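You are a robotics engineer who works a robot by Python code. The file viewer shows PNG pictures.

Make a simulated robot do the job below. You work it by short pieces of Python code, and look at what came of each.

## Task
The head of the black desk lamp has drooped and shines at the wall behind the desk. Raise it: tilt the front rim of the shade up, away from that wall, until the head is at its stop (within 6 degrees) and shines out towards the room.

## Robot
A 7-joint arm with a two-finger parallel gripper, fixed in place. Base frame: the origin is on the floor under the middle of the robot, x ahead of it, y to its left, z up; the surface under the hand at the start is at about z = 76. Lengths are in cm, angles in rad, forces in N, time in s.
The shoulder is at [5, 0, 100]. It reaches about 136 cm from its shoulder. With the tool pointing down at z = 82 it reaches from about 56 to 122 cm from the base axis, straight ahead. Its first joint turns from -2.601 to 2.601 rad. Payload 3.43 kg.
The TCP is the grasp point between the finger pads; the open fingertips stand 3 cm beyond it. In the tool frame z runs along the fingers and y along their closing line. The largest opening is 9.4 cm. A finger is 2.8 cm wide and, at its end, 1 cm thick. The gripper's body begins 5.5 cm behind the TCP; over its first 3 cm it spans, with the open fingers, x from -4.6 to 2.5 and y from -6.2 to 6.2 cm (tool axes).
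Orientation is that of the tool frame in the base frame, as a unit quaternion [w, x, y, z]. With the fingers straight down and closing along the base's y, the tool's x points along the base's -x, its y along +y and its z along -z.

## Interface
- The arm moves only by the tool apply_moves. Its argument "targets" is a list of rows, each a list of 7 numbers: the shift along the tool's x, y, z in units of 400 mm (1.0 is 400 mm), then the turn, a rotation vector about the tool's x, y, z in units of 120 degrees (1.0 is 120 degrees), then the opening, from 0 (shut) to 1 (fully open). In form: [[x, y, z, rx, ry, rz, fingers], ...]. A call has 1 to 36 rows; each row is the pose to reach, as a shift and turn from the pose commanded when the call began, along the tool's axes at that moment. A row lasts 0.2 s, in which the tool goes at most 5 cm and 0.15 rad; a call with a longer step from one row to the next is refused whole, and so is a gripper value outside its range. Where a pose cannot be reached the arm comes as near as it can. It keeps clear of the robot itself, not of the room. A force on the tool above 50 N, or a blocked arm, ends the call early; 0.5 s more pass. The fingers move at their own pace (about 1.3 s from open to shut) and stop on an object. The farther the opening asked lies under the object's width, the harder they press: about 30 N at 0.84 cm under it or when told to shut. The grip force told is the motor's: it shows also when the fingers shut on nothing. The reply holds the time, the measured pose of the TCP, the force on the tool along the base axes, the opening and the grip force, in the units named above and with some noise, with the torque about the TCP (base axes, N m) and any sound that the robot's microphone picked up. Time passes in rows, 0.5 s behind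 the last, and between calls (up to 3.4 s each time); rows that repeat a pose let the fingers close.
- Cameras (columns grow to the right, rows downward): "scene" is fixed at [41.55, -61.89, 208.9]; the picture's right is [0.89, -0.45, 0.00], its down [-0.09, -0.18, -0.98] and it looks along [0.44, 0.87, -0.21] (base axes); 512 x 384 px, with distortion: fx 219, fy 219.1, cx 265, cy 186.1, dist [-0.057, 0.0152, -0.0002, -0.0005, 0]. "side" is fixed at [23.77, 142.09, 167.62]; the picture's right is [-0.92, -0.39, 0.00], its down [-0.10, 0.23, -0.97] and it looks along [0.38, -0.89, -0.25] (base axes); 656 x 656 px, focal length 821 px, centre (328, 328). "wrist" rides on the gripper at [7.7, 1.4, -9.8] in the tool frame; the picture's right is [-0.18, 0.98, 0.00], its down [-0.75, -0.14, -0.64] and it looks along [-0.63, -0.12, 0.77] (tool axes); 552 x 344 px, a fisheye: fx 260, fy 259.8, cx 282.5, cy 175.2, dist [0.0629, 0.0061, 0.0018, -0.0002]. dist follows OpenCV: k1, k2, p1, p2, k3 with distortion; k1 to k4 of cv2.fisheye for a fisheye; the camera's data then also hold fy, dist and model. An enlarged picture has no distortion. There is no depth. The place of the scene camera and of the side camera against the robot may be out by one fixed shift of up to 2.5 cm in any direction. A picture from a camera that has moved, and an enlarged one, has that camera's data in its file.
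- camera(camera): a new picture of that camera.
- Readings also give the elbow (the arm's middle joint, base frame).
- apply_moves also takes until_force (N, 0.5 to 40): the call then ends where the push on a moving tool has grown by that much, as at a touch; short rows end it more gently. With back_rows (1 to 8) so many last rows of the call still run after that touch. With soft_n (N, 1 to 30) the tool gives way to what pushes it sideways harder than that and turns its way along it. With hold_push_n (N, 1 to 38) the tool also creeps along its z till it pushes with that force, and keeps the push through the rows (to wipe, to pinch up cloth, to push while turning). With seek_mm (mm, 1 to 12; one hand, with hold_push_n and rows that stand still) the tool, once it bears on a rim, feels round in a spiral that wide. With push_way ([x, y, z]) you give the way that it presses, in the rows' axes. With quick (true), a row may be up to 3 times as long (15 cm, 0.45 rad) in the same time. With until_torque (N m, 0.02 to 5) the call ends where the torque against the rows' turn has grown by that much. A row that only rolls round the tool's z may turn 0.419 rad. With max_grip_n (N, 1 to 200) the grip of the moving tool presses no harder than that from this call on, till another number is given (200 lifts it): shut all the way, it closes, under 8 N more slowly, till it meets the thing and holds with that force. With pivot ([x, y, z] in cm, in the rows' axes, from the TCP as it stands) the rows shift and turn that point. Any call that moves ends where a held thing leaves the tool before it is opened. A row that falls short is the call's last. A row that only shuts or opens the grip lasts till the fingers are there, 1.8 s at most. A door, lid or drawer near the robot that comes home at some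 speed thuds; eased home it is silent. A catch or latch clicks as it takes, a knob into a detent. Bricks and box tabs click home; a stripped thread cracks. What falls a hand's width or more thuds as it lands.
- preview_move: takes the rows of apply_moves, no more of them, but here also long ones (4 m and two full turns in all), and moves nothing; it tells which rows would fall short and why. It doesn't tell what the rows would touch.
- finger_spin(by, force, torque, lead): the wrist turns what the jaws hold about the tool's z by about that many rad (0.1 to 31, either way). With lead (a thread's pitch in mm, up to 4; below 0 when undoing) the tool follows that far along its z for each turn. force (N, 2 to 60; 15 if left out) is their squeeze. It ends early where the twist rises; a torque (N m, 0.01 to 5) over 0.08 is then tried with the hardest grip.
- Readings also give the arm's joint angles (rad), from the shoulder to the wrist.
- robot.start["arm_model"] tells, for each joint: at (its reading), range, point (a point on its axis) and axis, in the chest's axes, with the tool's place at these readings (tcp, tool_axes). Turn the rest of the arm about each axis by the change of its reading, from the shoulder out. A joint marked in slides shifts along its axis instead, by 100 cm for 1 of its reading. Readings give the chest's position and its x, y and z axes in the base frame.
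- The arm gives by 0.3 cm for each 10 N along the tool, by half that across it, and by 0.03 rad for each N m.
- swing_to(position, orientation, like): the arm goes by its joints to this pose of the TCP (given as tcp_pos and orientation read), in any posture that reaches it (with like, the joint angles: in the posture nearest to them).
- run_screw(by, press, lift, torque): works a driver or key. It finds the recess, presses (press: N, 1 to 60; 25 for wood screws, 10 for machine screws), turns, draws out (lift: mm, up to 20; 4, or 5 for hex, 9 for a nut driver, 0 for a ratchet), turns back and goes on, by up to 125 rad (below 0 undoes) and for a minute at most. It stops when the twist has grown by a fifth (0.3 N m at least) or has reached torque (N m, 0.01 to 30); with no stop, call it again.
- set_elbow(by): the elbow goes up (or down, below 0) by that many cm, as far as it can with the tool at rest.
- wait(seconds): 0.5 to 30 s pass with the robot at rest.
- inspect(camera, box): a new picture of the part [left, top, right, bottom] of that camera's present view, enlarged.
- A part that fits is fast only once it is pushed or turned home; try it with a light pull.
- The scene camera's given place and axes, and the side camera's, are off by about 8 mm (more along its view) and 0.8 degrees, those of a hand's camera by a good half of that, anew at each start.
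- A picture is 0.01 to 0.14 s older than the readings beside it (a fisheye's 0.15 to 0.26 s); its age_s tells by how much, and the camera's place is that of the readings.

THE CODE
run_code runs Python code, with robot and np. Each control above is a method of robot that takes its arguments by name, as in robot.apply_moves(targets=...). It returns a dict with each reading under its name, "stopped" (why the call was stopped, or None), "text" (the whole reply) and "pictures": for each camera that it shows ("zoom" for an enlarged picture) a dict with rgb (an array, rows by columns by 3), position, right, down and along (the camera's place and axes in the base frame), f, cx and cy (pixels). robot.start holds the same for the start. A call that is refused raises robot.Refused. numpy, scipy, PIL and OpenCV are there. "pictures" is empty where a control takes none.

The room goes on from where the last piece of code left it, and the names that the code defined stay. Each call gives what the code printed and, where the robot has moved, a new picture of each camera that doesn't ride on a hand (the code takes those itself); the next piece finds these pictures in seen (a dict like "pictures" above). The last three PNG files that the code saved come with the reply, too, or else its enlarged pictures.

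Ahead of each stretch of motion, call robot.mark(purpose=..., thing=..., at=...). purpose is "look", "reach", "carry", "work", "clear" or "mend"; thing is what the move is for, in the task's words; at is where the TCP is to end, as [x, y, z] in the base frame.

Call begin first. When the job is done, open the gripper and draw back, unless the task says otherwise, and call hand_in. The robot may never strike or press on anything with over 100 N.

Request:
begin()

```text
The code runs in /workdir/runs/start0.
time: 0.0
tcp_pos: [97.55, 12.16, 113.75]
orientation: [0.0, 0.0, 1.0, 0.0]
ft_force: [0.1, 1.4, 0.2]
torque: [0.01, 0.01, 0.02]
width: 9.39
grasp_force: 0.1
joint angles: [-0.131, 1.918, 0.272, 0.22, 0.0, -1.918, 0.131]
elbow: [88.39, 11.05, 130.38]
chest position: [-0.09, -0.05, 100.14]
chest axes: [[1.0, 0.0, 0.0], [0.0, 1.0, 0.0], [0.0, 0.0, 1.0]]
at 0 s; pictures: scene, side
```

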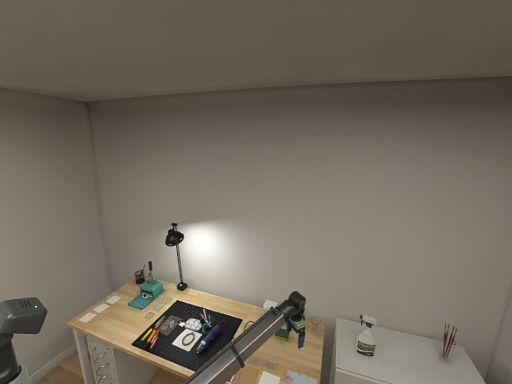

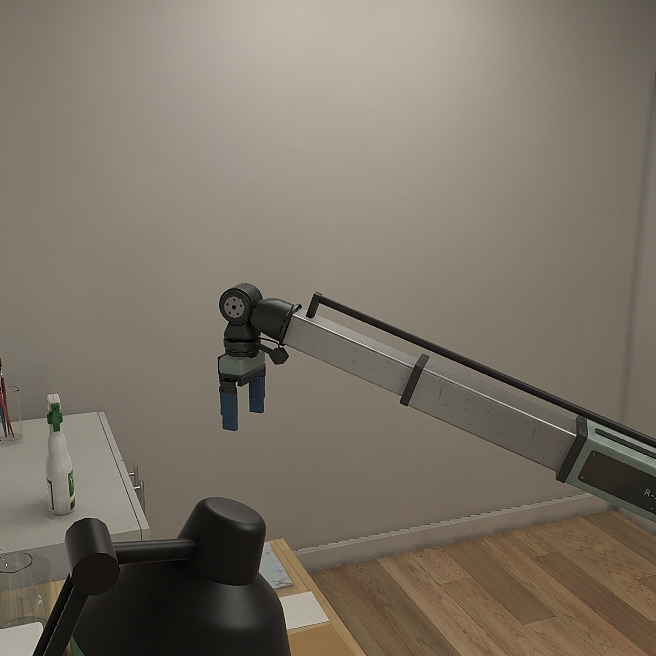

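```python
print(robot.start.keys())
print(robot.start['arm_model'])
print(robot.start['text'])
for k,v in robot.start['pictures'].items():
    print(k,{a:b for a,b in v.items() if a!='rgb'})
r=robot.inspect(camera='scene',box=[140,210,220,300])
z1=r['pictures']['zoom']
print({a:b for a,b in z1.items() if a!='rgb'}, z1['rgb'].shape)
r=robot.inspect(camera='side',box=[0,456,330,656])
r=robot.camera(camera='wrist')
from PIL import Image
w0=r['pictures']['wrist']
print({a:b for a,b in w0.items() if a!='rgb'})
Image.fromarray(w0['rgb']).save('w0.png')
Image.fromarray(z1['rgb']).save('z1.png')
```

```text
dict_keys(['stopped', 'text', 'time', 'tcp_pos', 'orientation', 'ft_force', 'torque', 'width', 'grasp_force', 'joint angles', 'elbow', 'chest position', 'chest axes', 'pictures', 'arm_model'])
{'at': [-0.13125, 1.91724, 0.27245, 0.21956, 0.0, -1.91724, 0.13142], 'range': [[-2.56563, 2.56563], [0.66323, 2.40855], [0.0, 0.33161], [0.0, 0.33161], [-2.86234, 2.86234], [-2.00713, 2.00713], [-3.00197, 3.00197]], 'point': [[5.0, 0.0, -13.0], [5.0, 0.0, 0.0], [65.84, 8.03, 22.16], [88.17, 10.98, 30.29], [88.17, 10.98, 30.29], [97.5, 12.22, 33.69], [97.5, 12.22, 27.19]], 'axis': [[0.0, 0.0, -1.0], [0.1309, -0.9914, 0.0], [0.9325, 0.1231, 0.3396], [0.9325, 0.1231, 0.3396], [0.9325, 0.1231, 0.3396], [0.1309, -0.9914, 0.0], [0.0, 0.0, -1.0]], 'slides': [False, False, True, True, False, False, False], 'tcp': [97.5, 12.21, 13.69], 'tool_axes': [[-1.0, 0.0001, 0.0], [0.0001, 1.0, 0.0], [0.0, 0.0, -1.0]]}
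time: 0.0
tcp_pos: [97.55, 12.16, 113.75]
orientation: [0.0, 0.0, 1.0, 0.0]
ft_force: [0.1, 1.4, 0.2]
torque: [0.01, 0.01, 0.02]
width: 9.39
grasp_force: 0.1
joint angles: [-0.131, 1.918, 0.272, 0.22, 0.0, -1.918, 0.131]
elbow: [88.39, 11.05, 130.38]
chest position: [-0.09, -0.05, 100.14]
chest axes: [[1.0, 0.0, 0.0], [0.0, 1.0, 0.0], [0.0, 0.0, 1.0]]
scene {'position': array([ 41.55, -61.89, 208.9 ]), 'right': array([ 0.8938, -0.4484,  0.    ]), 'down': array([-0.092 , -0.1834, -0.9787]), 'along': array([ 0.4389,  0.8748, -0.2052]), 'f': 219.0, 'cx': 265.0, 'cy': 186.1, 'fy': 219.1, 'dist': array([-0.057 ,  0.0152, -0.0002, -0.0005,  0.    ]), 'model': 'radial', 'age_s': 0.097}
wrist {'position': array([ 89.81,  13.71, 123.41]), 'right': array([ 0.1832,  0.9831, -0.0011]), 'down': array([ 0.7543, -0.1398,  0.6415]), 'along': array([ 0.6305, -0.1184, -0.7671]), 'f': 260.0, 'cx': 282.5, 'cy': 175.2, 'fy': 259.8, 'dist': array([ 0.0629,  0.0061,  0.0018, -0.0002]), 'model': 'fisheye', 'age_s': 0.159}
side {'position': array([ 23.77, 142.09, 167.62]), 'right': array([-0.9213, -0.3888,  0.    ]), 'down': array([-0.096 ,  0.2274, -0.9691]), 'along': array([ 0.3768, -0.8928, -0.2468]), 'f': 820.9, 'cx': 328.0, 'cy': 328.0, 'age_s': 0.08}
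{'position': array([ 41.55, -61.89, 208.9 ]), 'right': array([ 0.8938, -0.4484,  0.    ]), 'down': array([-0.092 , -0.1834, -0.9787]), 'along': array([ 0.4389,  0.8748, -0.2052]), 'f': 900.2, 'cx': 613.3, 'cy': -98.4, 'age_s': 0.097} (384, 512, 3)
{'position': array([ 89.81,  13.71, 123.41]), 'right': array([ 0.1832,  0.9831, -0.0011]), 'down': array([ 0.7543, -0.1398,  0.6415]), 'along': array([ 0.6305, -0.1184, -0.7671]), 'f': 260.0, 'cx': 282.5, 'cy': 175.2, 'fy': 259.8, 'dist': array([ 0.0629,  0.0061,  0.0018, -0.0002]), 'model': 'fisheye', 'age_s': 0.159}
at 0 s; pictures: w0.png, z1.png
```

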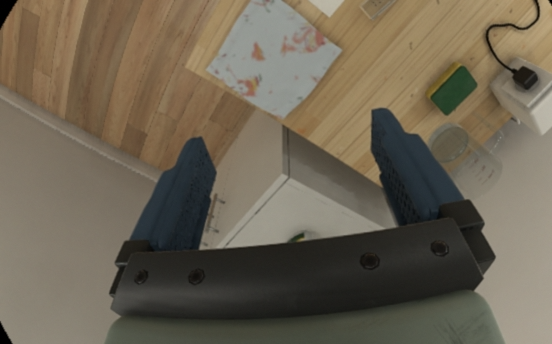

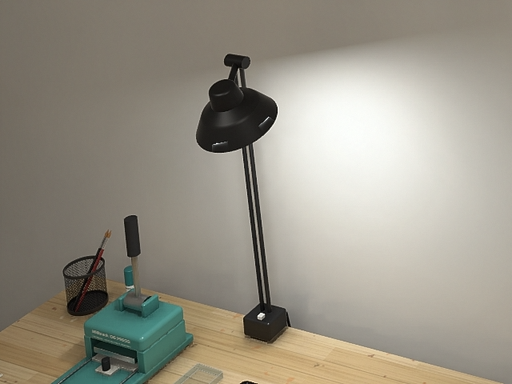

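```python
r=robot.inspect(camera='scene',box=[150,216,202,255]); zs=r['pictures']['zoom']
print({a:b for a,b in zs.items() if a!='rgb'}, zs['rgb'].shape)
r=robot.inspect(camera='side',box=[20,476,310,656]); zd=r['pictures']['zoom']
print({a:b for a,b in zd.items() if a!='rgb'}, zd['rgb'].shape)
r=robot.inspect(camera='scene',box=[50,200,350,384]); zw=r['pictures']['zoom']
print({a:b for a,b in zw.items() if a!='rgb'}, zw['rgb'].shape)
def save(p,name,s=2,g=0.6):
    a=(255*(p['rgb']/255.)**g).astype(np.uint8)
    im=Image.fromarray(a); im=im.resize((int(im.width*s),int(im.height*s)),Image.LANCZOS); im.save(name)
save(zs,'a.png');save(zd,'b.png');save(zw,'c.png',g=0.8)
```

```text
{'position': array([ 41.55, -61.89, 208.9 ]), 'right': array([ 0.8938, -0.4484,  0.    ]), 'down': array([-0.092 , -0.1834, -0.9787]), 'along': array([ 0.4389,  0.8748, -0.2052]), 'f': 2080.3, 'cx': 1113.8, 'cy': -284.7, 'age_s': 0.097} (384, 512, 3)
{'position': array([ 23.77, 142.09, 167.62]), 'right': array([-0.9213, -0.3888,  0.    ]), 'down': array([-0.096 ,  0.2274, -0.9691]), 'along': array([ 0.3768, -0.8928, -0.2468]), 'f': 1856.8, 'cx': 696.7, 'cy': -86.0, 'age_s': 0.08} (656, 656, 3)
{'position': array([ 41.55, -61.89, 208.9 ]), 'right': array([ 0.8938, -0.4484,  0.    ]), 'down': array([-0.092 , -0.1834, -0.9787]), 'along': array([ 0.4389,  0.8748, -0.2052]), 'f': 355.1, 'cx': 367.5, 'cy': 42.9, 'age_s': 0.097} (384, 512, 3)
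at 0 s; pictures: a.png, b.png, c.png
```

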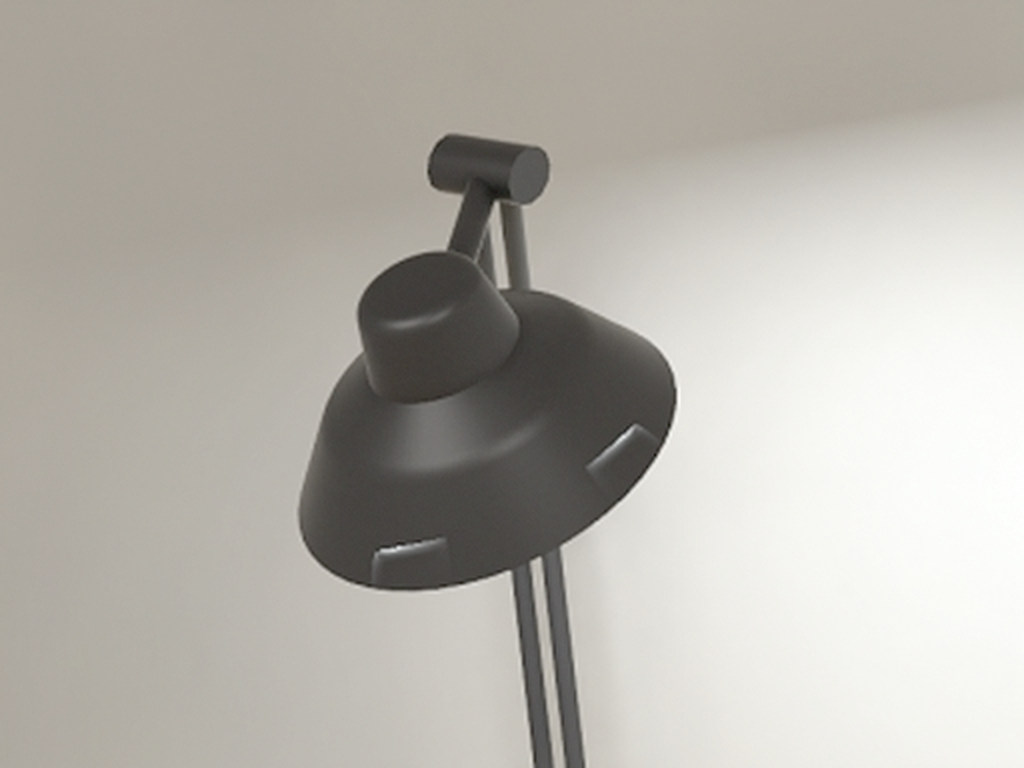

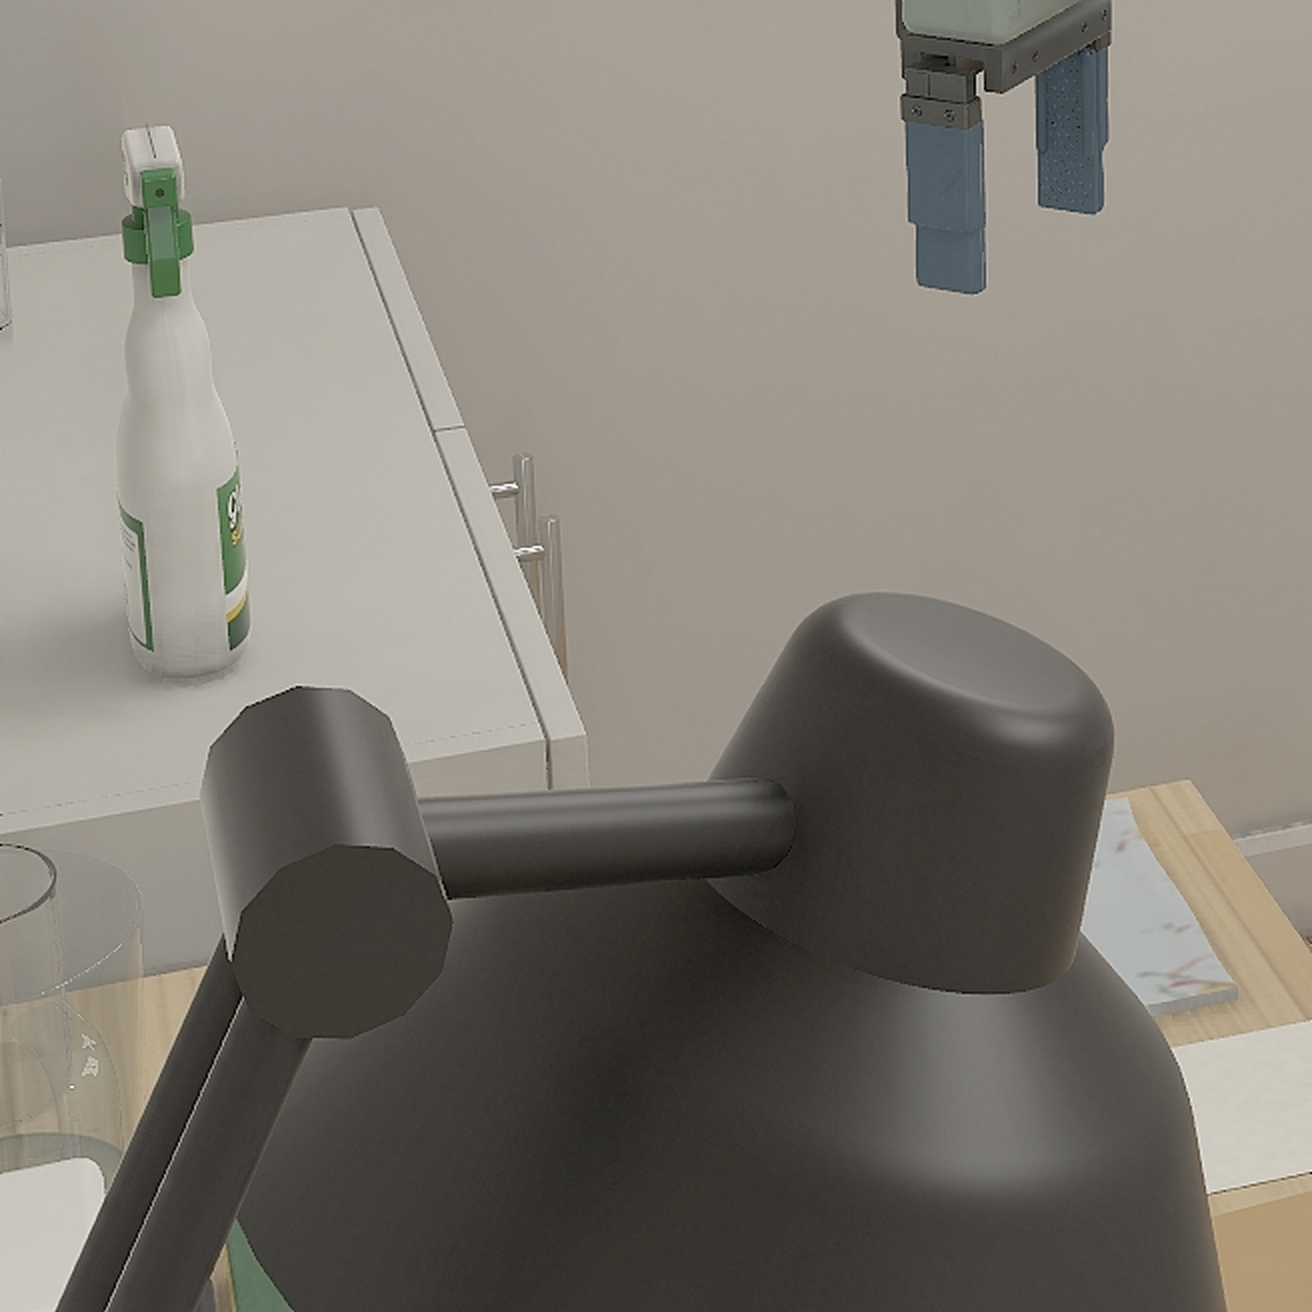

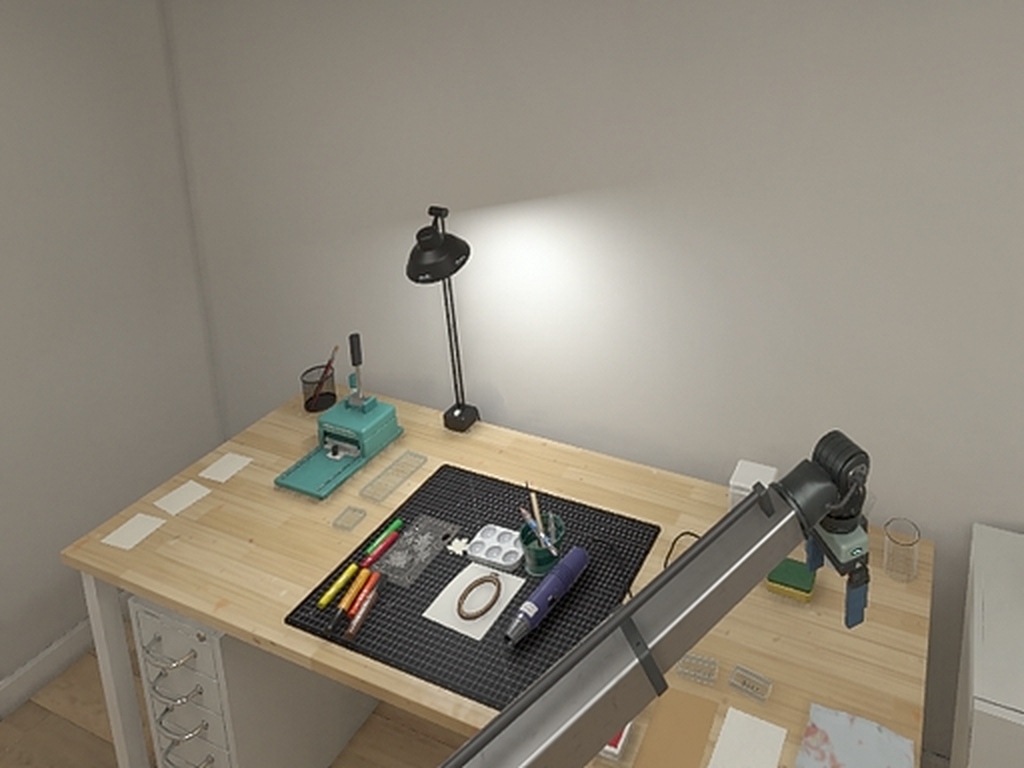

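```python
import cv2
from scipy.spatial.transform import Rotation as Rot
np.set_printoptions(precision=3,suppress=True)
def ray(p,u,v):
    f=p['f'];fy=p.get('fy',f)
    if 'dist' in p and p.get('model')=='fisheye':
        K=np.array([[f,0,p['cx']],[0,fy,p['cy']],[0,0,1.]])
        x,y=cv2.fisheye.undistortPoints(np.array([[[u,v]]],float),K,np.array(p['dist'],float))[0,0]
    elif 'dist' in p:
        K=np.array([[f,0,p['cx']],[0,fy,p['cy']],[0,0,1.]])
        x,y=cv2.undistortPoints(np.array([[[u,v]]],float),K,np.array(p['dist'],float))[0,0]
    else: x,y=(u-p['cx'])/f,(v-p['cy'])/fy
    d=x*np.array(p['right'])+y*np.array(p['down'])+np.array(p['along'])
    return np.array(p['position'],float),d/np.linalg.norm(d)
def proj(p,P):
    P=np.atleast_2d(P)-p['position']
    c=np.stack([P@p['right'],P@p['down'],P@p['along']],1)
    f=p['f'];fy=p.get('fy',f)
    if p.get('model')=='fisheye':
        rr=np.hypot(c[:,0],c[:,1]);th=np.arctan2(rr,c[:,2]);k=p['dist']
        td=th*(1+k[0]*th**2+k[1]*th**4+k[2]*th**6+k[3]*th**8)
        return np.stack([p['cx']+f*td*c[:,0]/rr,p['cy']+fy*td*c[:,1]/rr],1)
    x=c[:,0]/c[:,2];y=c[:,1]/c[:,2]
    if 'dist' in p:
        k=p['dist'];r2=x*x+y*y;s=1+k[0]*r2+k[1]*r2**2+k[4]*r2**3
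        x,y=x*s+2*k[2]*x*y+k[3]*(r2+2*x*x),y*s+k[2]*(r2+2*y*y)+2*k[3]*x*y
    return np.stack([p['cx']+f*x,p['cy']+fy*y],1)
def tri(*rs):
    A=np.zeros((3,3));b=np.zeros(3)
    for o,d in rs:
        M=np.eye(3)-np.outer(d,d);A+=M;b+=M@o
    P=np.linalg.solve(A,b)
    return P,[np.linalg.norm(np.cross(P-o,d)) for o,d in rs]
def onz(p,u,v,z=76):
    o,d=ray(p,u,v);return o+d*(z-o[2])/d[2]
print('hinge mid',tri(ray(zs,488/2,169/2),ray(zd,321/2,855/2)))
print('hinge near(side)',tri(ray(zs,448/2,163/2),ray(zd,342/2,942/2)))
print('hinge far(side)',tri(ray(zs,529/2,175/2),ray(zd,303/2,778/2)))
print('cap top',tri(ray(zs,420/2,288/2),ray(zd,970/2,655/2)))
for n,(u,v) in dict(FL=(62,553),BL=(330,375),BR=(935,540),F2=(480,735),R2=(920,760),base=(460,428),B2=(700,476)).items():
    print(n,onz(zw,u/2,v/2))
S=robot.start['pictures']
print(proj(zd,[[97.55,12.16+5.2,110.75],[97.55,12.16-5.2,110.75]])*2)
print(proj(zw,[[97.55,12.16+5.2,110.75],[97.55,12.16-5.2,110.75]])*2)
```

```text
hinge mid (array([ 49.975, 111.276, 145.379]), [np.float64(0.27971875565485294), np.float64(0.27971875565484267)])
hinge near(side) (array([ 48.575, 112.684, 145.372]), [np.float64(0.2708473934861111), np.float64(0.2708473934860953)])
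hinge far(side) (array([ 51.382, 109.87 , 145.363]), [np.float64(0.2619338822767579), np.float64(0.2619338822767792)])
cap top (array([ 46.713, 102.067, 144.344]), [np.float64(0.16637166045030155), np.float64(0.166371660450281)])
FL [-31.801 122.671  76.   ]
BL [ 17.718 170.528  76.   ]
BR [142.573  39.048  76.   ]
F2 [45.644 43.014 76.   ]
R2 [110.02    6.522  76.   ]
base [ 51.07 126.64  76.  ]
B2 [103.142  80.529  76.   ]
[[ 921.221  304.73 ]
 [1040.622  223.434]]
[[825.402 561.395]
 [864.796 615.532]]
at 0 s; pictures: none, as the robot has not moved
```

```python
def stack(cam,box,n=6):
    ps=[robot.inspect(camera=cam,box=box)['pictures']['zoom'] for _ in range(n)]
    p=dict(ps[0]);p['rgb']=np.mean([q['rgb'].astype(float) for q in ps],0);return p
zs=stack('scene',[150,216,202,255])
zd=stack('side',[20,476,310,656])
zb=stack('scene',[160,265,205,299])
zt=stack('scene',[160,220,190,248])
save(zt,'a.png',2.4,0.45);save(zb,'b.png',2,0.6)
zg=stack('side',[190,270,330,440],2)
save(zg,'c.png',1.5,0.7)
```

```text
at 0 s; pictures: a.png, b.png, c.png
```

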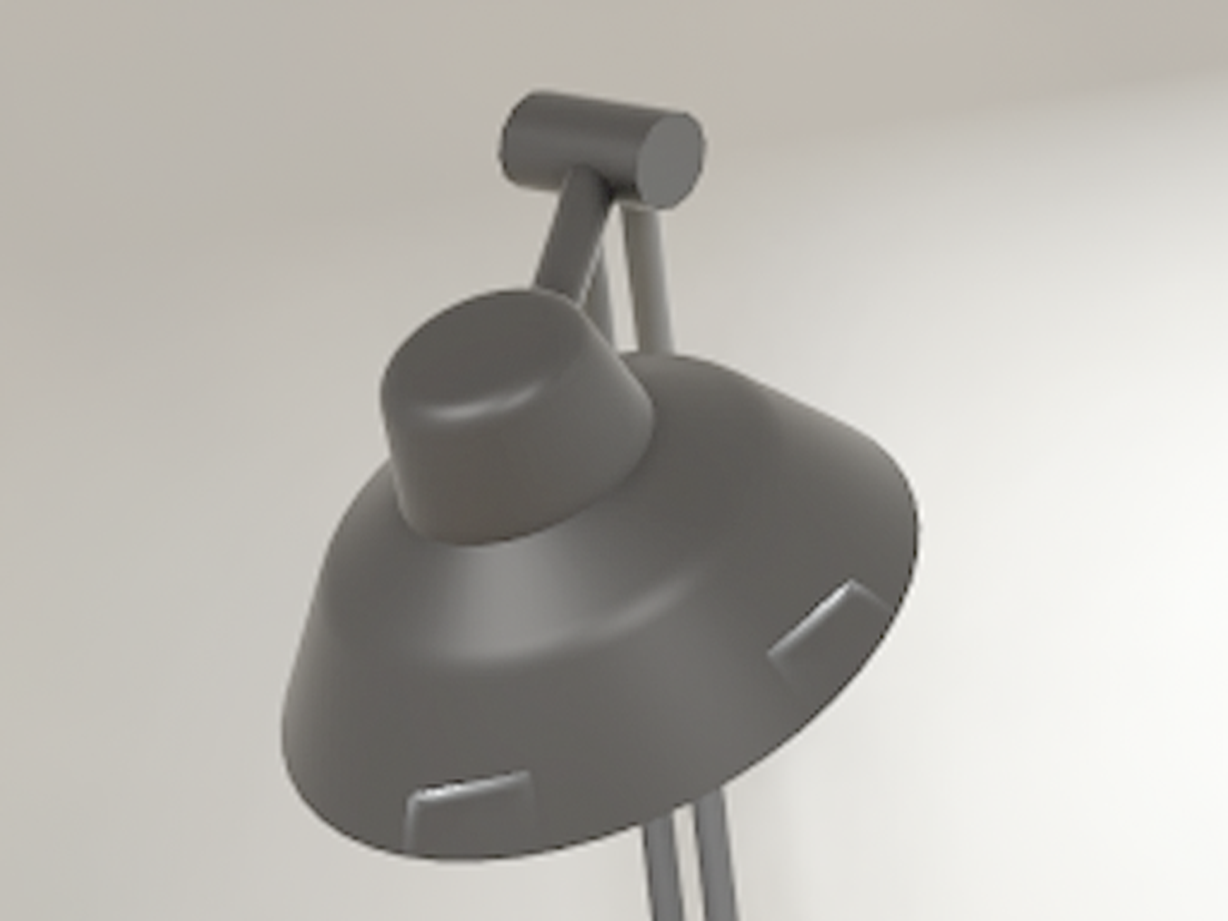

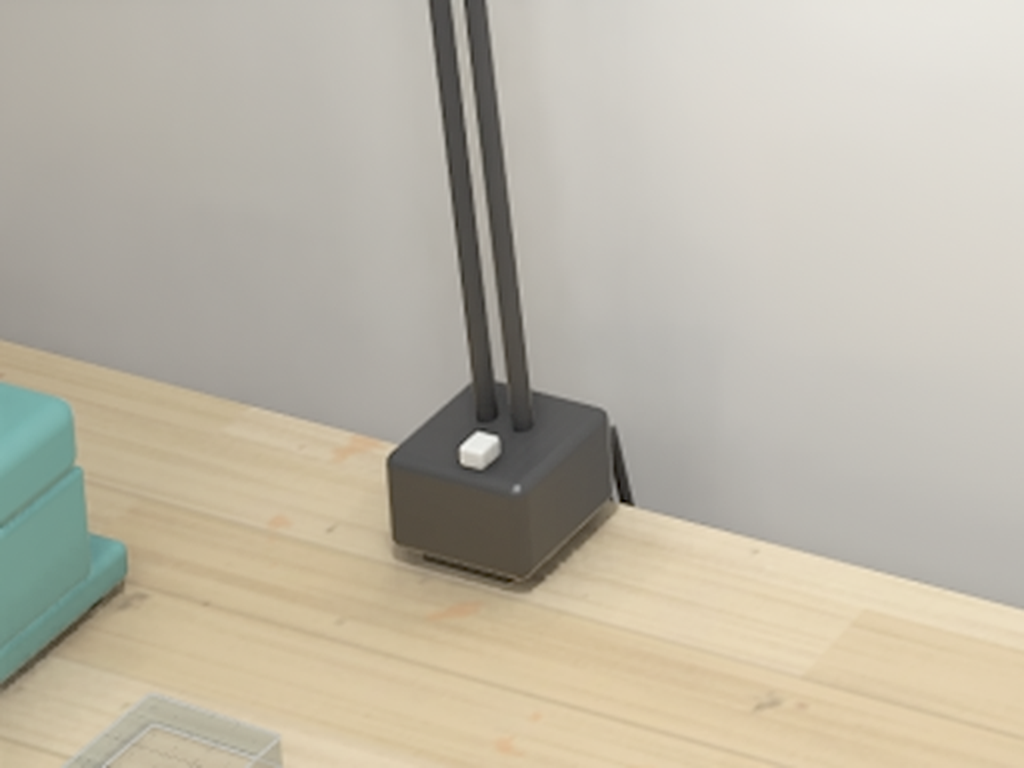

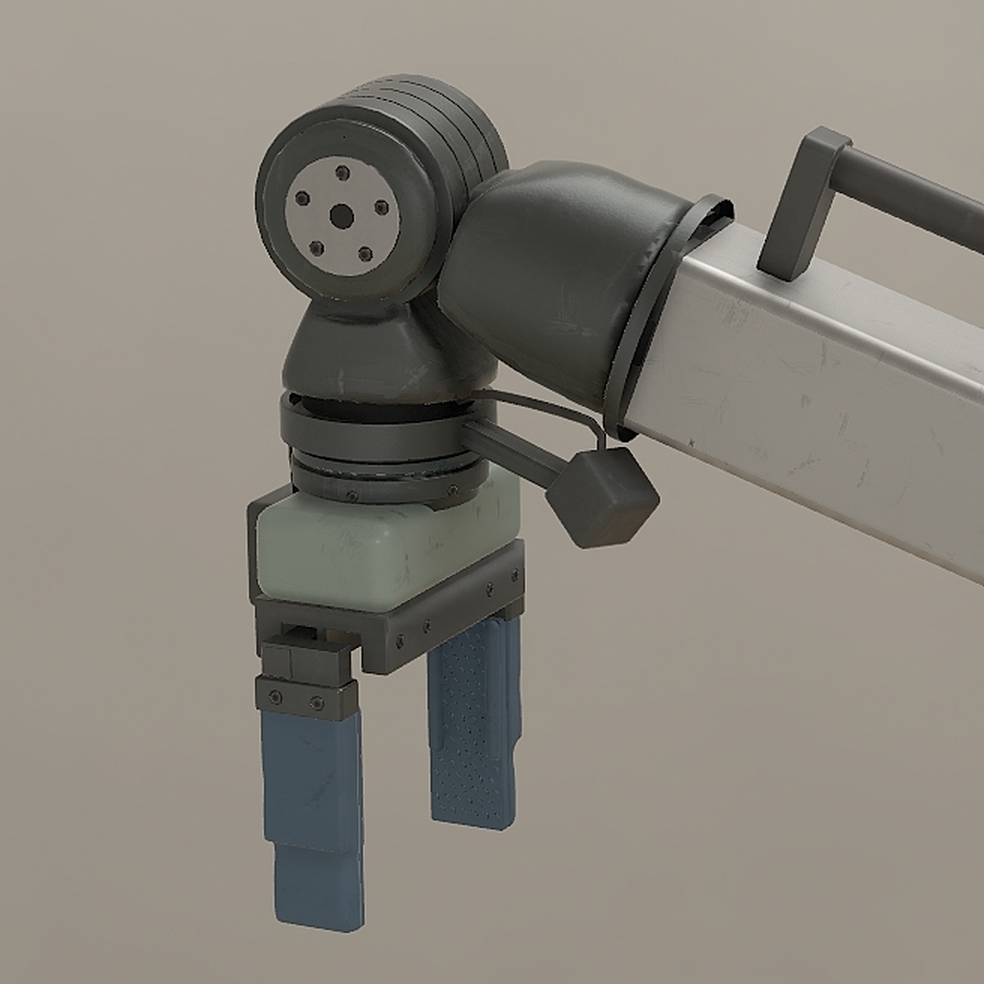

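```python
from scipy.optimize import least_squares
from scipy.spatial import ConvexHull
from PIL import ImageDraw
def basis(a):
    e1=np.cross(a,[0,0,1.]);e1/=np.linalg.norm(e1);return e1,np.cross(a,e1)
def circ(C,a,r,n=240):
    e1,e2=basis(a);t=np.linspace(0,2*np.pi,n,endpoint=False)
    return C+r*(np.outer(np.cos(t),e1)+np.outer(np.sin(t),e2))
def sd(poly,pts):
    h=ConvexHull(poly);E=h.equations
    return (np.asarray(pts)@E[:,:2].T+E[:,2]).max(1)
def ax(az,t): return np.array([np.sin(t)*np.cos(az),np.sin(t)*np.sin(az),-np.cos(t)])
def rings(x):
    T=x[:3];a=ax(x[3],x[4])
    return [circ(T+a*s,a,r) for s,r in [(0,x[5]),(x[6],x[7]),(x[8],x[9]),(x[10],x[11])]]
def px(pts,s): return (np.array(pts,float)+0.5)/s-0.5
obs=[(zt,(3,),px([(283,735),(295,785),(330,825),(400,855),(470,861),(560,852),(640,826),(720,788),(800,732),(860,665),(900,600),(918,535),(910,485),(880,445)],2.4)),
(zt,(1,),px([(400,510),(430,538),(480,547),(540,535),(600,500),(640,455),(654,415)],2.4)),
(zt,(0,1),px([(381,400),(395,352),(440,310),(510,289),(560,297),(610,345),(390,470)],2.4)),
(zt,(2,3),px([(300,655),(322,575),(800,402),(740,372),(680,354),(360,490)],2.4)),
(zd,(1,),px([(707,880),(760,922),(830,960),(900,985),(980,995),(1040,988),(1072,965)],2)),
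(zd,(0,1),px([(712,775),(790,640),(1080,935),(1110,775),(900,592),(980,611),(1060,652)],2)),
(zd,(1,2),px([(1092,938),(1140,995)],2)),
(zd,(2,3),px([(1193,1125),(1226,1308)],2)),
(zd,(3,),px([(238,1215),(262,1270),(290,1308)],2)),
]
def res(x):
    R=rings(x);o=[]
    for p,ids,pts in obs:
        d=np.linalg.norm(x[:3]-p['position'])
        o+=list(sd(proj(p,np.vstack([R[i] for i in ids])),pts)*d/p['f'])
    return np.array(o)
x0=np.array([46.7,102.1,144.3,0.77,0.45,2.4,4,3.2,7,6,12,8])
f=least_squares(res,x0,loss='soft_l1',f_scale=0.05);X=f.x
print(X,np.degrees(X[3:5]),np.abs(f.fun).max(),f.fun.std())
a0=ax(X[3],X[4]);RC=X[:3]+a0*X[10];print('rim centre',RC,'axis',a0)
def overlay(p,curves,name,s=2,g=0.6,cols=None):
    a=(255*(p['rgb']/255.)**g).astype(np.uint8)
    im=Image.fromarray(a); im=im.resize((int(im.width*s),int(im.height*s)),Image.LANCZOS);D=ImageDraw.Draw(im)
    for i,c in enumerate(curves):
        q=(proj(p,c)+0.5)*s-0.5
        col=(cols[i] if cols else 'red')
        if len(q)==1: D.ellipse([q[0,0]-3,q[0,1]-3,q[0,0]+3,q[0,1]+3],outline=col)
        else: D.line([tuple(t) for t in q],fill=col,width=1)
    im.save(name)
overlay(zt,rings(X),'a.png',2);overlay(zd,rings(X),'b.png',1.5)
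# rod
print('rod at knuckle',tri(ray(zt,590/2.4,185/2.4),ray(zd,432/2,848/2)))
def plane(p,a,b):
    o,d1=ray(p,*a);_,d2=ray(p,*b);n=np.cross(d1,d2);n/=np.linalg.norm(n);return o,n
o1,n1=plane(zt,(590/2.4,185/2.4),(556/2.4,295/2.4));o2,n2=plane(zd,(450/2,848/2),(760/2,826/2))
dd=np.cross(n1,n2);print('rod dir',dd/np.linalg.norm(dd))
for u,v in [(393,545),(525,580),(612,503)]: print(onz(zb,u/2,v/2,76.3))
```

```text
[ 46.43  102.236 144.464   0.925   0.401   1.881   3.446   2.91    5.506
   4.972   9.13    7.131] [53.018 22.979] 0.5923009697794632 0.1641596620236318
rim centre [ 48.574 105.084 136.058] axis [ 0.235  0.312 -0.921]
rod at knuckle (array([ 49.533, 109.969, 144.955]), [np.float64(0.17583577754084148), np.float64(0.17583577754082086)])
rod dir [-0.289 -0.894 -0.341]
[ 47.111 128.481  76.3  ]
[ 51.821 123.709  76.3  ]
[ 55.681 127.14   76.3  ]
at 0 s; pictures: a.png, b.png
```

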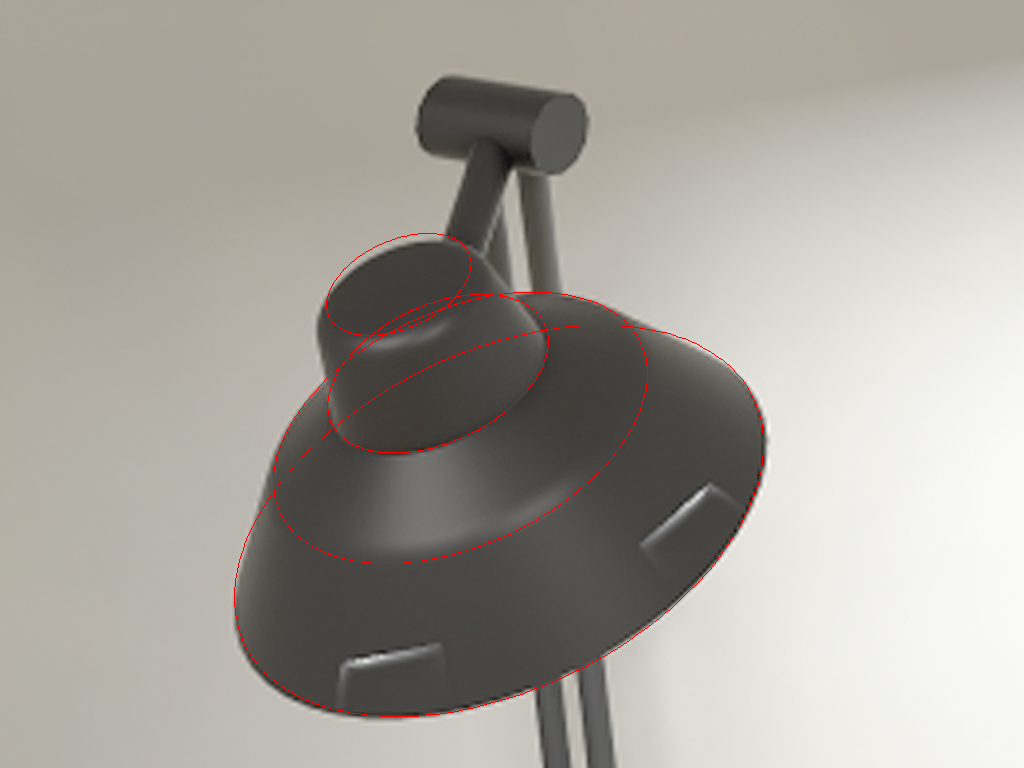

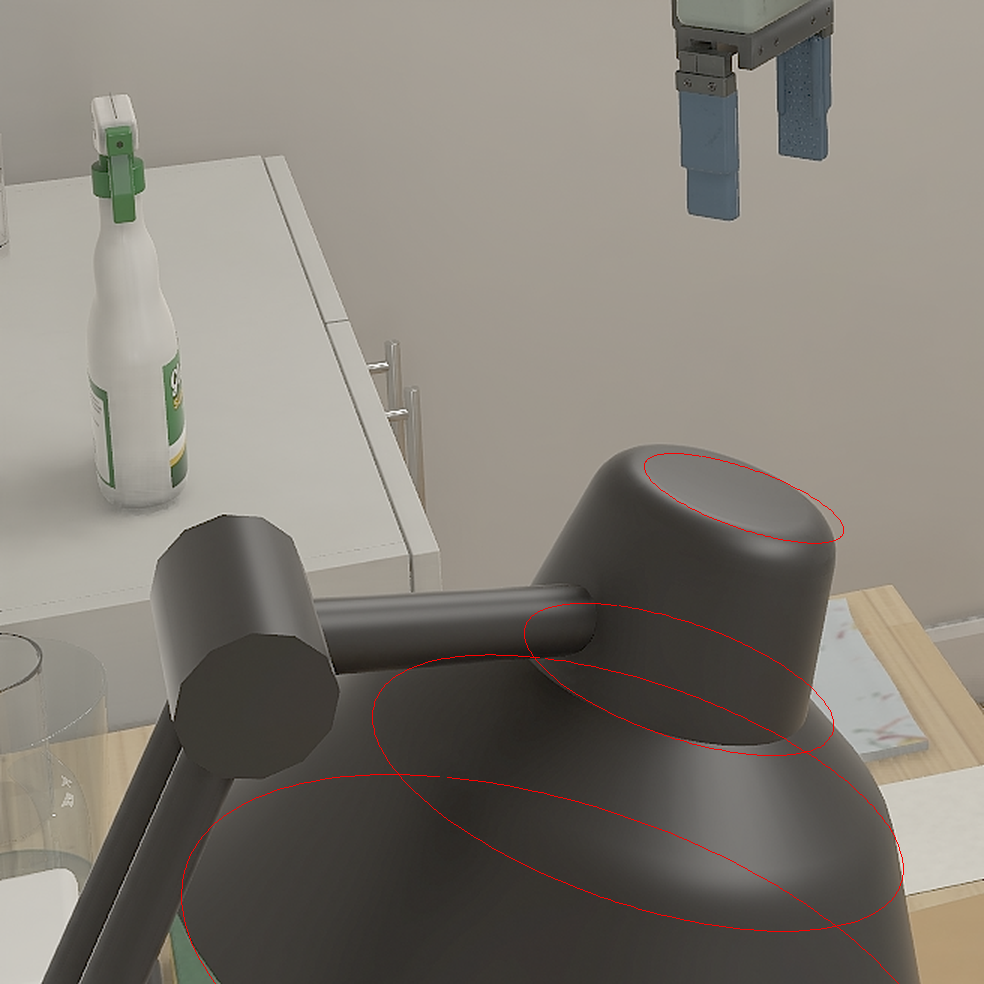

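```python
def rings(x):
    T=x[:3];a=ax(x[3],x[4])
    return [circ(T+a*s,a,r) for s,r in [(0,x[5]),(x[6],x[7]),(x[8],x[9]),(x[10],x[11])]]
def shifted(p,d):
    q=dict(p);q['position']=np.array(p['position'])+d;return q
def res(x):
    R=rings(x);o=[]
    T=x[:3];a=ax(x[3],x[4])
    extra=circ(T+a*0.4,a,x[5]+x[13])
    for p,ids,pts in obs:
        if p is zt: p=shifted(p,np.array([0,0,x[12]]))
        d=np.linalg.norm(x[:3]-p['position'])
        PP=np.vstack([R[i] for i in ids]+([extra] if 0 in ids else []))
        o+=list(sd(proj(p,PP),pts)*d/p['f'])
    return np.array(o)
f=least_squares(res,np.r_[X[:12],0,0.4],loss='soft_l1',f_scale=0.05);X=f.x
print(X,np.degrees(X[3:5]),np.abs(f.fun).max(),f.fun.std())
a0=ax(X[3],X[4]);RC=X[:3]+a0*X[10];print('rim centre',RC,'axis',a0)
zt2=shifted(zt,np.array([0,0,X[12]]))
overlay(zt2,rings(X),'a.png',2);overlay(zd,rings(X),'b.png',1.5)
o1,n1=plane(zt2,(590/2.4,185/2.4),(556/2.4,295/2.4));o2,n2=plane(zd,(450/2,848/2),(760/2,826/2))
for o,n in [(o1,n1),(o2,n2)]:
    s=((o-X[:3])@n)/(a0@n);print('rod meets axis at',s,X[:3]+a0*s)
# patch corners on cone
from scipy.optimize import brentq
def oncone(p,u,v):
    o,d=ray(p,u,v)
    def g(t):
        P=o+d*t-X[:3];s=P@a0;r=np.linalg.norm(P-s*a0)
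        return r-(X[9]+(s-X[8])*(X[11]-X[9])/(X[10]-X[8]))
    t0=(RC-o)@d
    ts=np.linspace(t0-12,t0+5,400);gs=[g(t) for t in ts];i=np.argmax(np.array(gs)<0)
    P=o+d*brentq(g,ts[i-1],ts[i]);Q=P-X[:3];s=Q@a0
    e1,e2=basis(a0)
    return P,round(s,2),round(np.degrees(np.arctan2(Q@e1,Q@e2)),1)
for u,v in [(412,795),(528,773),(406,850),(535,835),(768,655),(853,580),(888,608)]:
    print((u,v),oncone(zt2,u/2.4,v/2.4))
print(basis(a0))
```

```text
[ 46.328 102.841 145.177   0.838   0.387   1.029   3.623   2.785   4.999
   4.801   8.989   7.174   1.016   1.16 ] [48.024 22.197] 0.14824722709188715 0.05525506911067767
rim centre [ 48.6   105.366 136.854] axis [ 0.253  0.281 -0.926]
rod meets axis at 2.804873261549438 [ 47.037 103.629 142.58 ]
rod meets axis at 2.6051789263906633 [ 46.987 103.573 142.765]
(412, 795) (array([ 44.147, 100.722, 135.537]), np.float64(7.78), np.float64(-1.8))
(528, 773) (array([ 46.526,  99.319, 136.17 ]), np.float64(7.4), np.float64(23.7))
(406, 850) (array([ 43.913, 100.681, 134.262]), np.float64(8.89), np.float64(-2.8))
(535, 835) (array([ 46.54 ,  99.047, 134.776]), np.float64(8.62), np.float64(22.8))
(768, 655) (array([ 51.762,  99.81 , 137.689]), np.float64(7.45), np.float64(75.7))
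(853, 580) (array([ 53.837, 101.614, 138.336]), np.float64(7.89), np.float64(100.8))
(888, 608) (array([ 54.539, 101.572, 137.503]), np.float64(8.82), np.float64(100.7))
(array([ 0.743, -0.669,  0.   ]), array([-0.619, -0.688, -0.378]))
at 0 s; pictures: a.png, b.png
```

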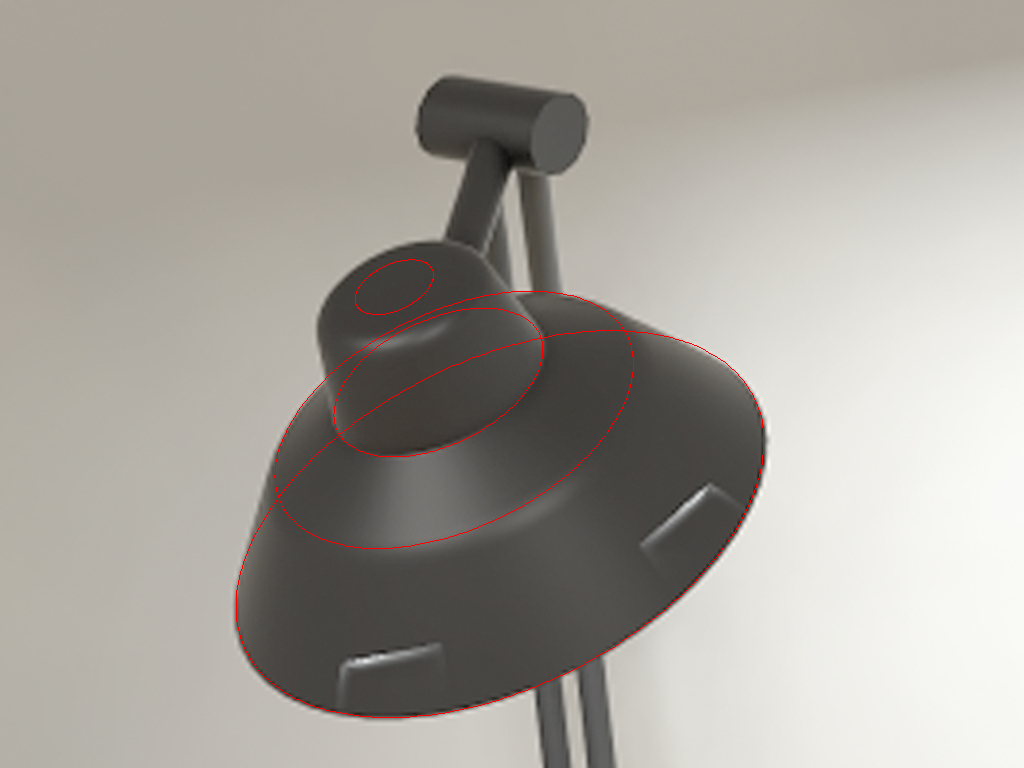

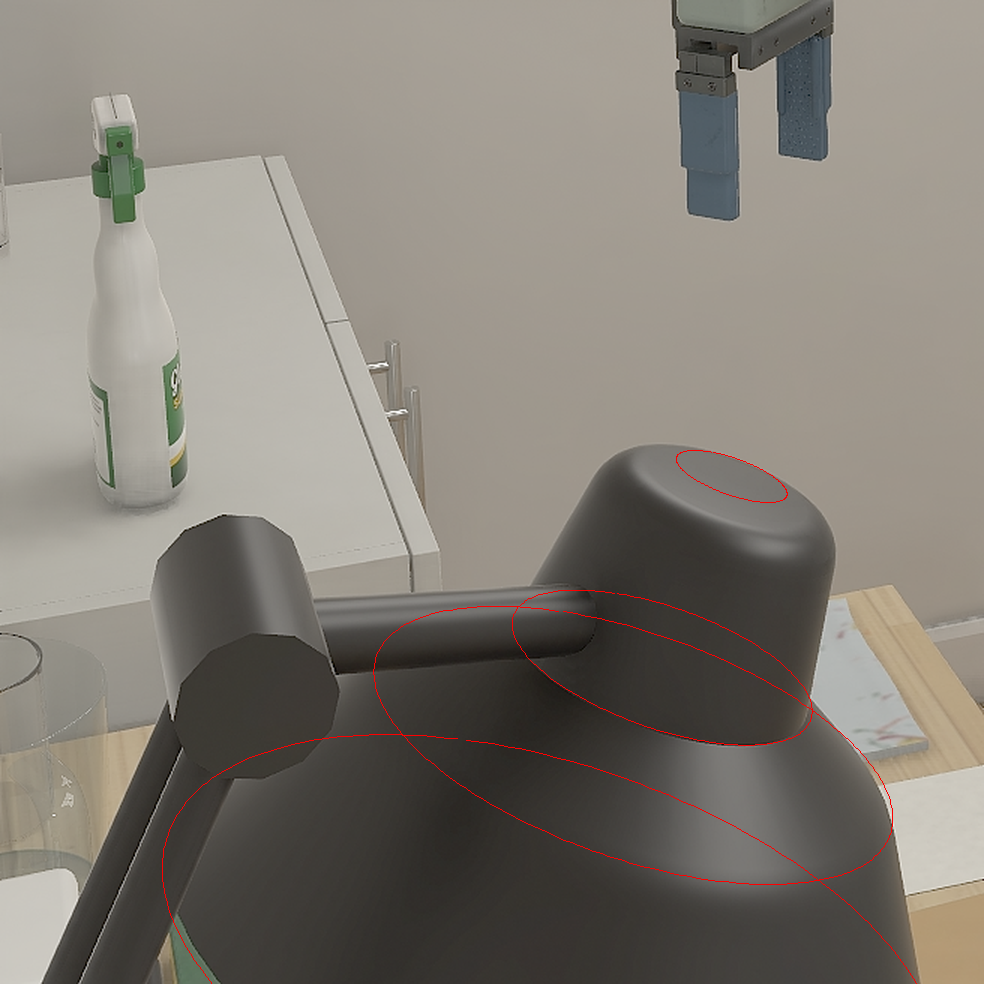

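```python
AM=robot.start['arm_model'];CH=np.array([0,0,100.])
def fk(q):
    R=np.eye(3);t=np.zeros(3);pts=[]
    for i in range(7):
        a=np.array(AM['axis'][i]);a/=np.linalg.norm(a);p=np.array(AM['point'][i]);d=q[i]-AM['at'][i]
        pts.append(R@p+t+CH)
        if AM['slides'][i]: Ri=np.eye(3);ti=a*d*100
        else: Ri=Rot.from_rotvec(a*d).as_matrix();ti=p-Ri@p
        t=R@ti+t;R=R@Ri
    return R@np.array(AM['tcp'])+t+CH,R@np.array(AM['tool_axes']).T,pts
def ik(P,R,q0):
    def r(q):
        p,M,_=fk(q);return np.r_[(p-P)/20,Rot.from_matrix(M@R.T).as_rotvec(),1e-3*(q-q0)]
    lo,hi=np.array(AM['range']).T
    f=least_squares(r,np.clip(q0,lo+1e-4,hi-1e-4),bounds=(lo,hi));return f.x,np.abs(f.fun[:6]).max()
def quatR(q): return Rot.from_quat([q[1],q[2],q[3],q[0]]).as_matrix()
def rows(P0,R0,poses):
    out=[];prev=np.zeros(3)
    for P,R,g in poses:
        rv=Rot.from_matrix(R0.T@R).as_rotvec();n=np.linalg.norm(rv)
        if n>2:
            alt=rv*(1-2*np.pi/n)
            if np.linalg.norm(alt-prev)<np.linalg.norm(rv-prev): rv=alt
        prev=rv
        out.append([float(v) for v in np.r_[R0.T@(P-P0)/40,rv/np.radians(120),g]])
    return out
AZ=np.radians(44.5)
def frame(az): 
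    w=np.array([np.cos(az),np.sin(az),0]);return w,np.array([w[1],-w[0],0])
W,U=frame(AZ);Z=np.array([0,0,1.])
def toolR(tilt):
    z=np.sin(tilt)*W+np.cos(tilt)*Z;x=-U;return np.stack([x,np.cross(z,x),z],1)
Pc=np.array(robot.start['tcp_pos']);Rc=quatR(robot.start['orientation']);q0=np.array(robot.start['joint angles'])
FR=RC+X[11]*basis(a0)[1]+np.array([1.2,0,-0.3]);print('front rim',FR)
R1=toolR(np.radians(8));P1=FR-R1[:,2]*9.5-W*1.0
rv=Rot.from_matrix(R1@Rc.T).as_rotvec();print(P1,rv,np.linalg.norm(rv))
def ease(n,k=0.2):
    t=(np.arange(n)+0.5)/n;v=np.minimum(1,np.minimum(t,1-t)/k);v=np.sin(v*np.pi/2);s=np.cumsum(v);return s/s[-1]
for name,rvv in [('short',rv),('long',rv*(1-2*np.pi/np.linalg.norm(rv)))]:
    q=q0.copy();print(name)
    poses=[(Pc+(P1-Pc)*s,Rot.from_rotvec(rvv*s).as_matrix()@Rc,1-0.6*s) for s in ease(28)]
    for i,(P,R,g) in enumerate(poses):
        q,e=ik(P,R,q)
        if i%3==0: print(i,q,round(e,4),'wrist',fk(q)[2][5].round(0),'z',R[:,2].round(2))
    globals()['poses_'+name]=poses
print('brush cup',onz(zw,540/2,568/2),'press',onz(zw,355/2,445/2))
```

```text
front rim [ 45.357 100.428 133.843]
[ 43.701  98.8   124.436] [ 2.777 -1.165 -0.081] 3.0128447743216715
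short
0 [-0.133  1.92   0.27   0.218  0.016 -1.911  0.139] 0.0 wrist [ 97.  12. 134.] z [ 0.01  0.02 -1.  ]
3 [-0.171  1.942  0.242  0.195  0.219 -1.797  0.243] 0.0 wrist [ 91.  15. 134.] z [ 0.1   0.23 -0.97]
6 [-0.248  1.957  0.196  0.158  0.484 -1.546  0.356] 0.0 wrist [ 82.  19. 132.] z [ 0.23  0.54 -0.81]
9 [-0.36   1.94   0.158  0.12   0.702 -1.208  0.393] 0.0 wrist [ 73.  26. 128.] z [ 0.34  0.77 -0.54]
12 [-0.516  1.886  0.131  0.093  0.941 -0.806  0.298] 0.0 wrist [ 65.  34. 122.] z [ 0.4   0.9  -0.19]
15 [-0.703  1.801  0.125  0.088  1.516 -0.431 -0.217] 0.0 wrist [ 58.  45. 116.] z [0.41 0.89 0.19]
18 [-0.892  1.712  0.146  0.111  2.7   -0.474 -1.394] 0.0 wrist [ 52.  58. 111.] z [0.36 0.76 0.53]
21 [-1.011  1.657  0.191  0.16   2.862 -0.844 -1.636] 0.0948 wrist [ 50.  72. 107.] z [0.27 0.52 0.81]
24 [-1.105  1.629  0.248  0.225  2.862 -1.215 -1.798] 0.2402 wrist [ 49.  87. 106.] z [0.16 0.23 0.96]
27 [-1.145  1.624  0.275  0.258  2.862 -1.377 -1.883] 0.2853 wrist [ 48.  94. 105.] z [0.1  0.1  0.99]
long
0 [-0.14   1.918  0.272  0.22  -0.017 -1.928  0.134] 0.0 wrist [ 97.  13. 134.] z [-0.01 -0.02 -1.  ]
3 [-0.267  1.922  0.266  0.214 -0.25  -2.007  0.154] 0.0706 wrist [ 94.  24. 134.] z [-0.1  -0.25 -0.96]
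6 [-0.466  1.908  0.251  0.2   -0.621 -2.007  0.102] 0.2804 wrist [ 85.  40. 131.] z [-0.24 -0.58 -0.78]
9 [-0.663  1.855  0.246  0.194 -1.095 -2.007 -0.139] 0.5193 wrist [ 76.  56. 126.] z [-0.33 -0.82 -0.46]
12 [-0.82   1.748  0.248  0.199 -1.814 -2.007 -0.713] 0.7114 wrist [ 69.  68. 117.] z [-0.36 -0.93 -0.07]
15 [-0.9    1.656  0.259  0.21  -2.522 -2.007 -1.346] 0.4097 wrist [ 65.  76. 108.] z [-0.33 -0.88  0.33]
18 [-0.984  1.627  0.279  0.23  -2.862 -2.007 -1.671] 0.2311 wrist [ 61.  84. 106.] z [-0.24 -0.69  0.68]
21 [-1.107  1.619  0.297  0.253 -2.862 -1.939 -1.818] 0.1412 wrist [ 52.  94. 105.] z [-0.11 -0.39  0.91]
24 [-1.211  1.616  0.292  0.246 -2.862 -1.561 -2.009] 0.2121 wrist [ 41.  97. 105.] z [ 0.04 -0.05  1.  ]
27 [-1.25   1.623  0.29   0.245 -2.862 -1.39  -2.089] 0.2022 wrist [ 38.  98. 105.] z [0.1  0.1  0.99]
brush cup [61.572 71.574 76.   ] press [ 25.252 132.081  76.   ]
at 0 s; pictures: none, as the robot has not moved
```

```python
q1,e=ik(P1,R1,np.array([-1.2,1.62,0.28,0.25,0,1.38,1.1]));print(q1,e)
def jpath(q0,q1,P0,P1,ss,g0,g1):
    out=[];qs=[];q=q0.copy()
    for s in ss:
        wj=q0[4:]+(q1[4:]-q0[4:])*s;P=P0+(P1-P0)*s
        mk=lambda v:np.r_[v[0],v[1],v[2]/2,v[2]/2,wj]
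        v=least_squares(lambda v:fk(mk(v))[0]-P,[q[0],q[1],q[2]+q[3]]).x;q=mk(v)
        out.append((P,Rot.from_matrix(fk(q)[1]).as_matrix(),g0+(g1-g0)*s));qs.append(q)
    return out,qs
poses,qs=jpath(q0,q1,Pc,P1,ease(32,0.18),1,0.45)
for i in range(0,32,3): print(i,qs[i],fk(qs[i])[2][5].round(0),poses[i][0].round(0))
pp=[(Pc,Rc,1)]+poses
print(max(np.linalg.norm(a[0]-b[0]) for a,b in zip(pp,pp[1:])),max(Rot.from_matrix(a[1].T@b[1]).magnitude() for a,b in zip(pp,pp[1:])))
T1=rows(Pc,Rc,poses)
print(np.abs(np.diff(np.array(T1)[:,3:6],axis=0)).max(), np.linalg.norm(np.diff(np.array(T1)[:,3:6],axis=0),axis=1).max()*np.radians(120))
print(robot.preview_move(targets=T1)['text'])
# later arc
H=X[:3]+a0*2.7+np.array([1.2,0,-0.3]);q=q1.copy();G=FR-R1[:,2]*1.5
for d in range(0,121,15):
    M=Rot.from_rotvec(-U*np.radians(d)).as_matrix();q,e=ik(H+M@(G-H),M@R1,q);print(d,q,round(e,4),(H+M@(G-H)).round(1))
# height of brush tips / press handle
for n,(u,v),B in [('brush',(526,482),onz(zw,540/2,562/2)),('press',(355,335),onz(zw,362/2,432/2))]:
    o,d=ray(zw,u/2,v/2);t=np.linalg.norm((B-o)[:2])/np.linalg.norm(d[:2]);print(n,o+d*t)
```

```text
[-1.208  1.615  0.283  0.254  0.059  1.4    1.133] 4.3279520557196716e-08
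0 [-0.135  1.92   0.244  0.244  0.    -1.902  0.136] [ 97.  13. 134.] [ 97.  13. 114.]
3 [-0.203  1.948  0.209  0.209  0.004 -1.682  0.202] [ 89.  17. 134.] [ 94.  18. 115.]
6 [-0.317  1.968  0.16   0.16   0.01  -1.332  0.308] [ 77.  24. 132.] [ 88.  27. 116.]
9 [-0.441  1.955  0.122  0.122  0.017 -0.974  0.416] [ 67.  29. 128.] [ 82.  37. 117.]
12 [-0.57   1.912  0.099  0.099  0.023 -0.617  0.524] [ 60.  36. 123.] [ 76.  46. 118.]
15 [-0.7    1.848  0.093  0.093  0.03  -0.259  0.632] [ 55.  42. 119.] [ 71.  55. 119.]
18 [-0.826  1.775  0.103  0.103  0.036  0.098  0.74 ] [ 52.  51. 114.] [ 65.  65. 120.]
21 [-0.945  1.706  0.129  0.129  0.042  0.456  0.848] [ 49.  61. 110.] [ 59.  74. 121.]
24 [-1.054  1.653  0.171  0.171  0.049  0.813  0.956] [ 46.  73. 107.] [ 53.  83. 123.]
27 [-1.15   1.623  0.225  0.225  0.055  1.164  1.061] [ 44.  87. 105.] [ 48.  93. 124.]
30 [-1.205  1.616  0.265  0.265  0.059  1.383  1.128] [ 42.  96. 105.] [ 44.  98. 124.]
3.6845313493567544 0.12705061240754173
0.06507446591220334 0.13882192389170173
every row is in reach
0 [-1.2    1.689  0.293  0.27   0.059  1.325  1.137] 0.0 [ 45.2 100.3 132.4]
15 [-1.231  1.726  0.26   0.239  0.198  1.06   1.05 ] 0.0 [ 43.5  98.6 133.9]
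30 [-1.262  1.784  0.235  0.216  0.413  0.796  0.88 ] 0.0 [ 42.1  97.2 135.9]
45 [-1.288  1.861  0.222  0.202  0.803  0.575  0.53 ] 0.0 [ 41.1  96.2 138.5]
60 [-1.307  1.946  0.22   0.201  1.453  0.492 -0.082] 0.0 [ 40.6  95.8 141.2]
75 [-1.314  2.028  0.231  0.213  2.055  0.611 -0.643] 0.0 [ 40.7  95.8 144.1]
90 [-1.309  2.097  0.251  0.237  2.4    0.839 -0.94 ] 0.0 [ 41.2  96.4 146.8]
105 [-1.292  2.147  0.28   0.269  2.606  1.094 -1.087] 0.0 [ 42.3  97.4 149.3]
120 [-1.267  2.175  0.312  0.307  2.751  1.347 -1.162] 0.0 [ 43.8  98.9 151.3]
brush [60.172 73.341 96.583]
press [ 27.986 137.047 104.994]
at 0 s; pictures: scene, side
```

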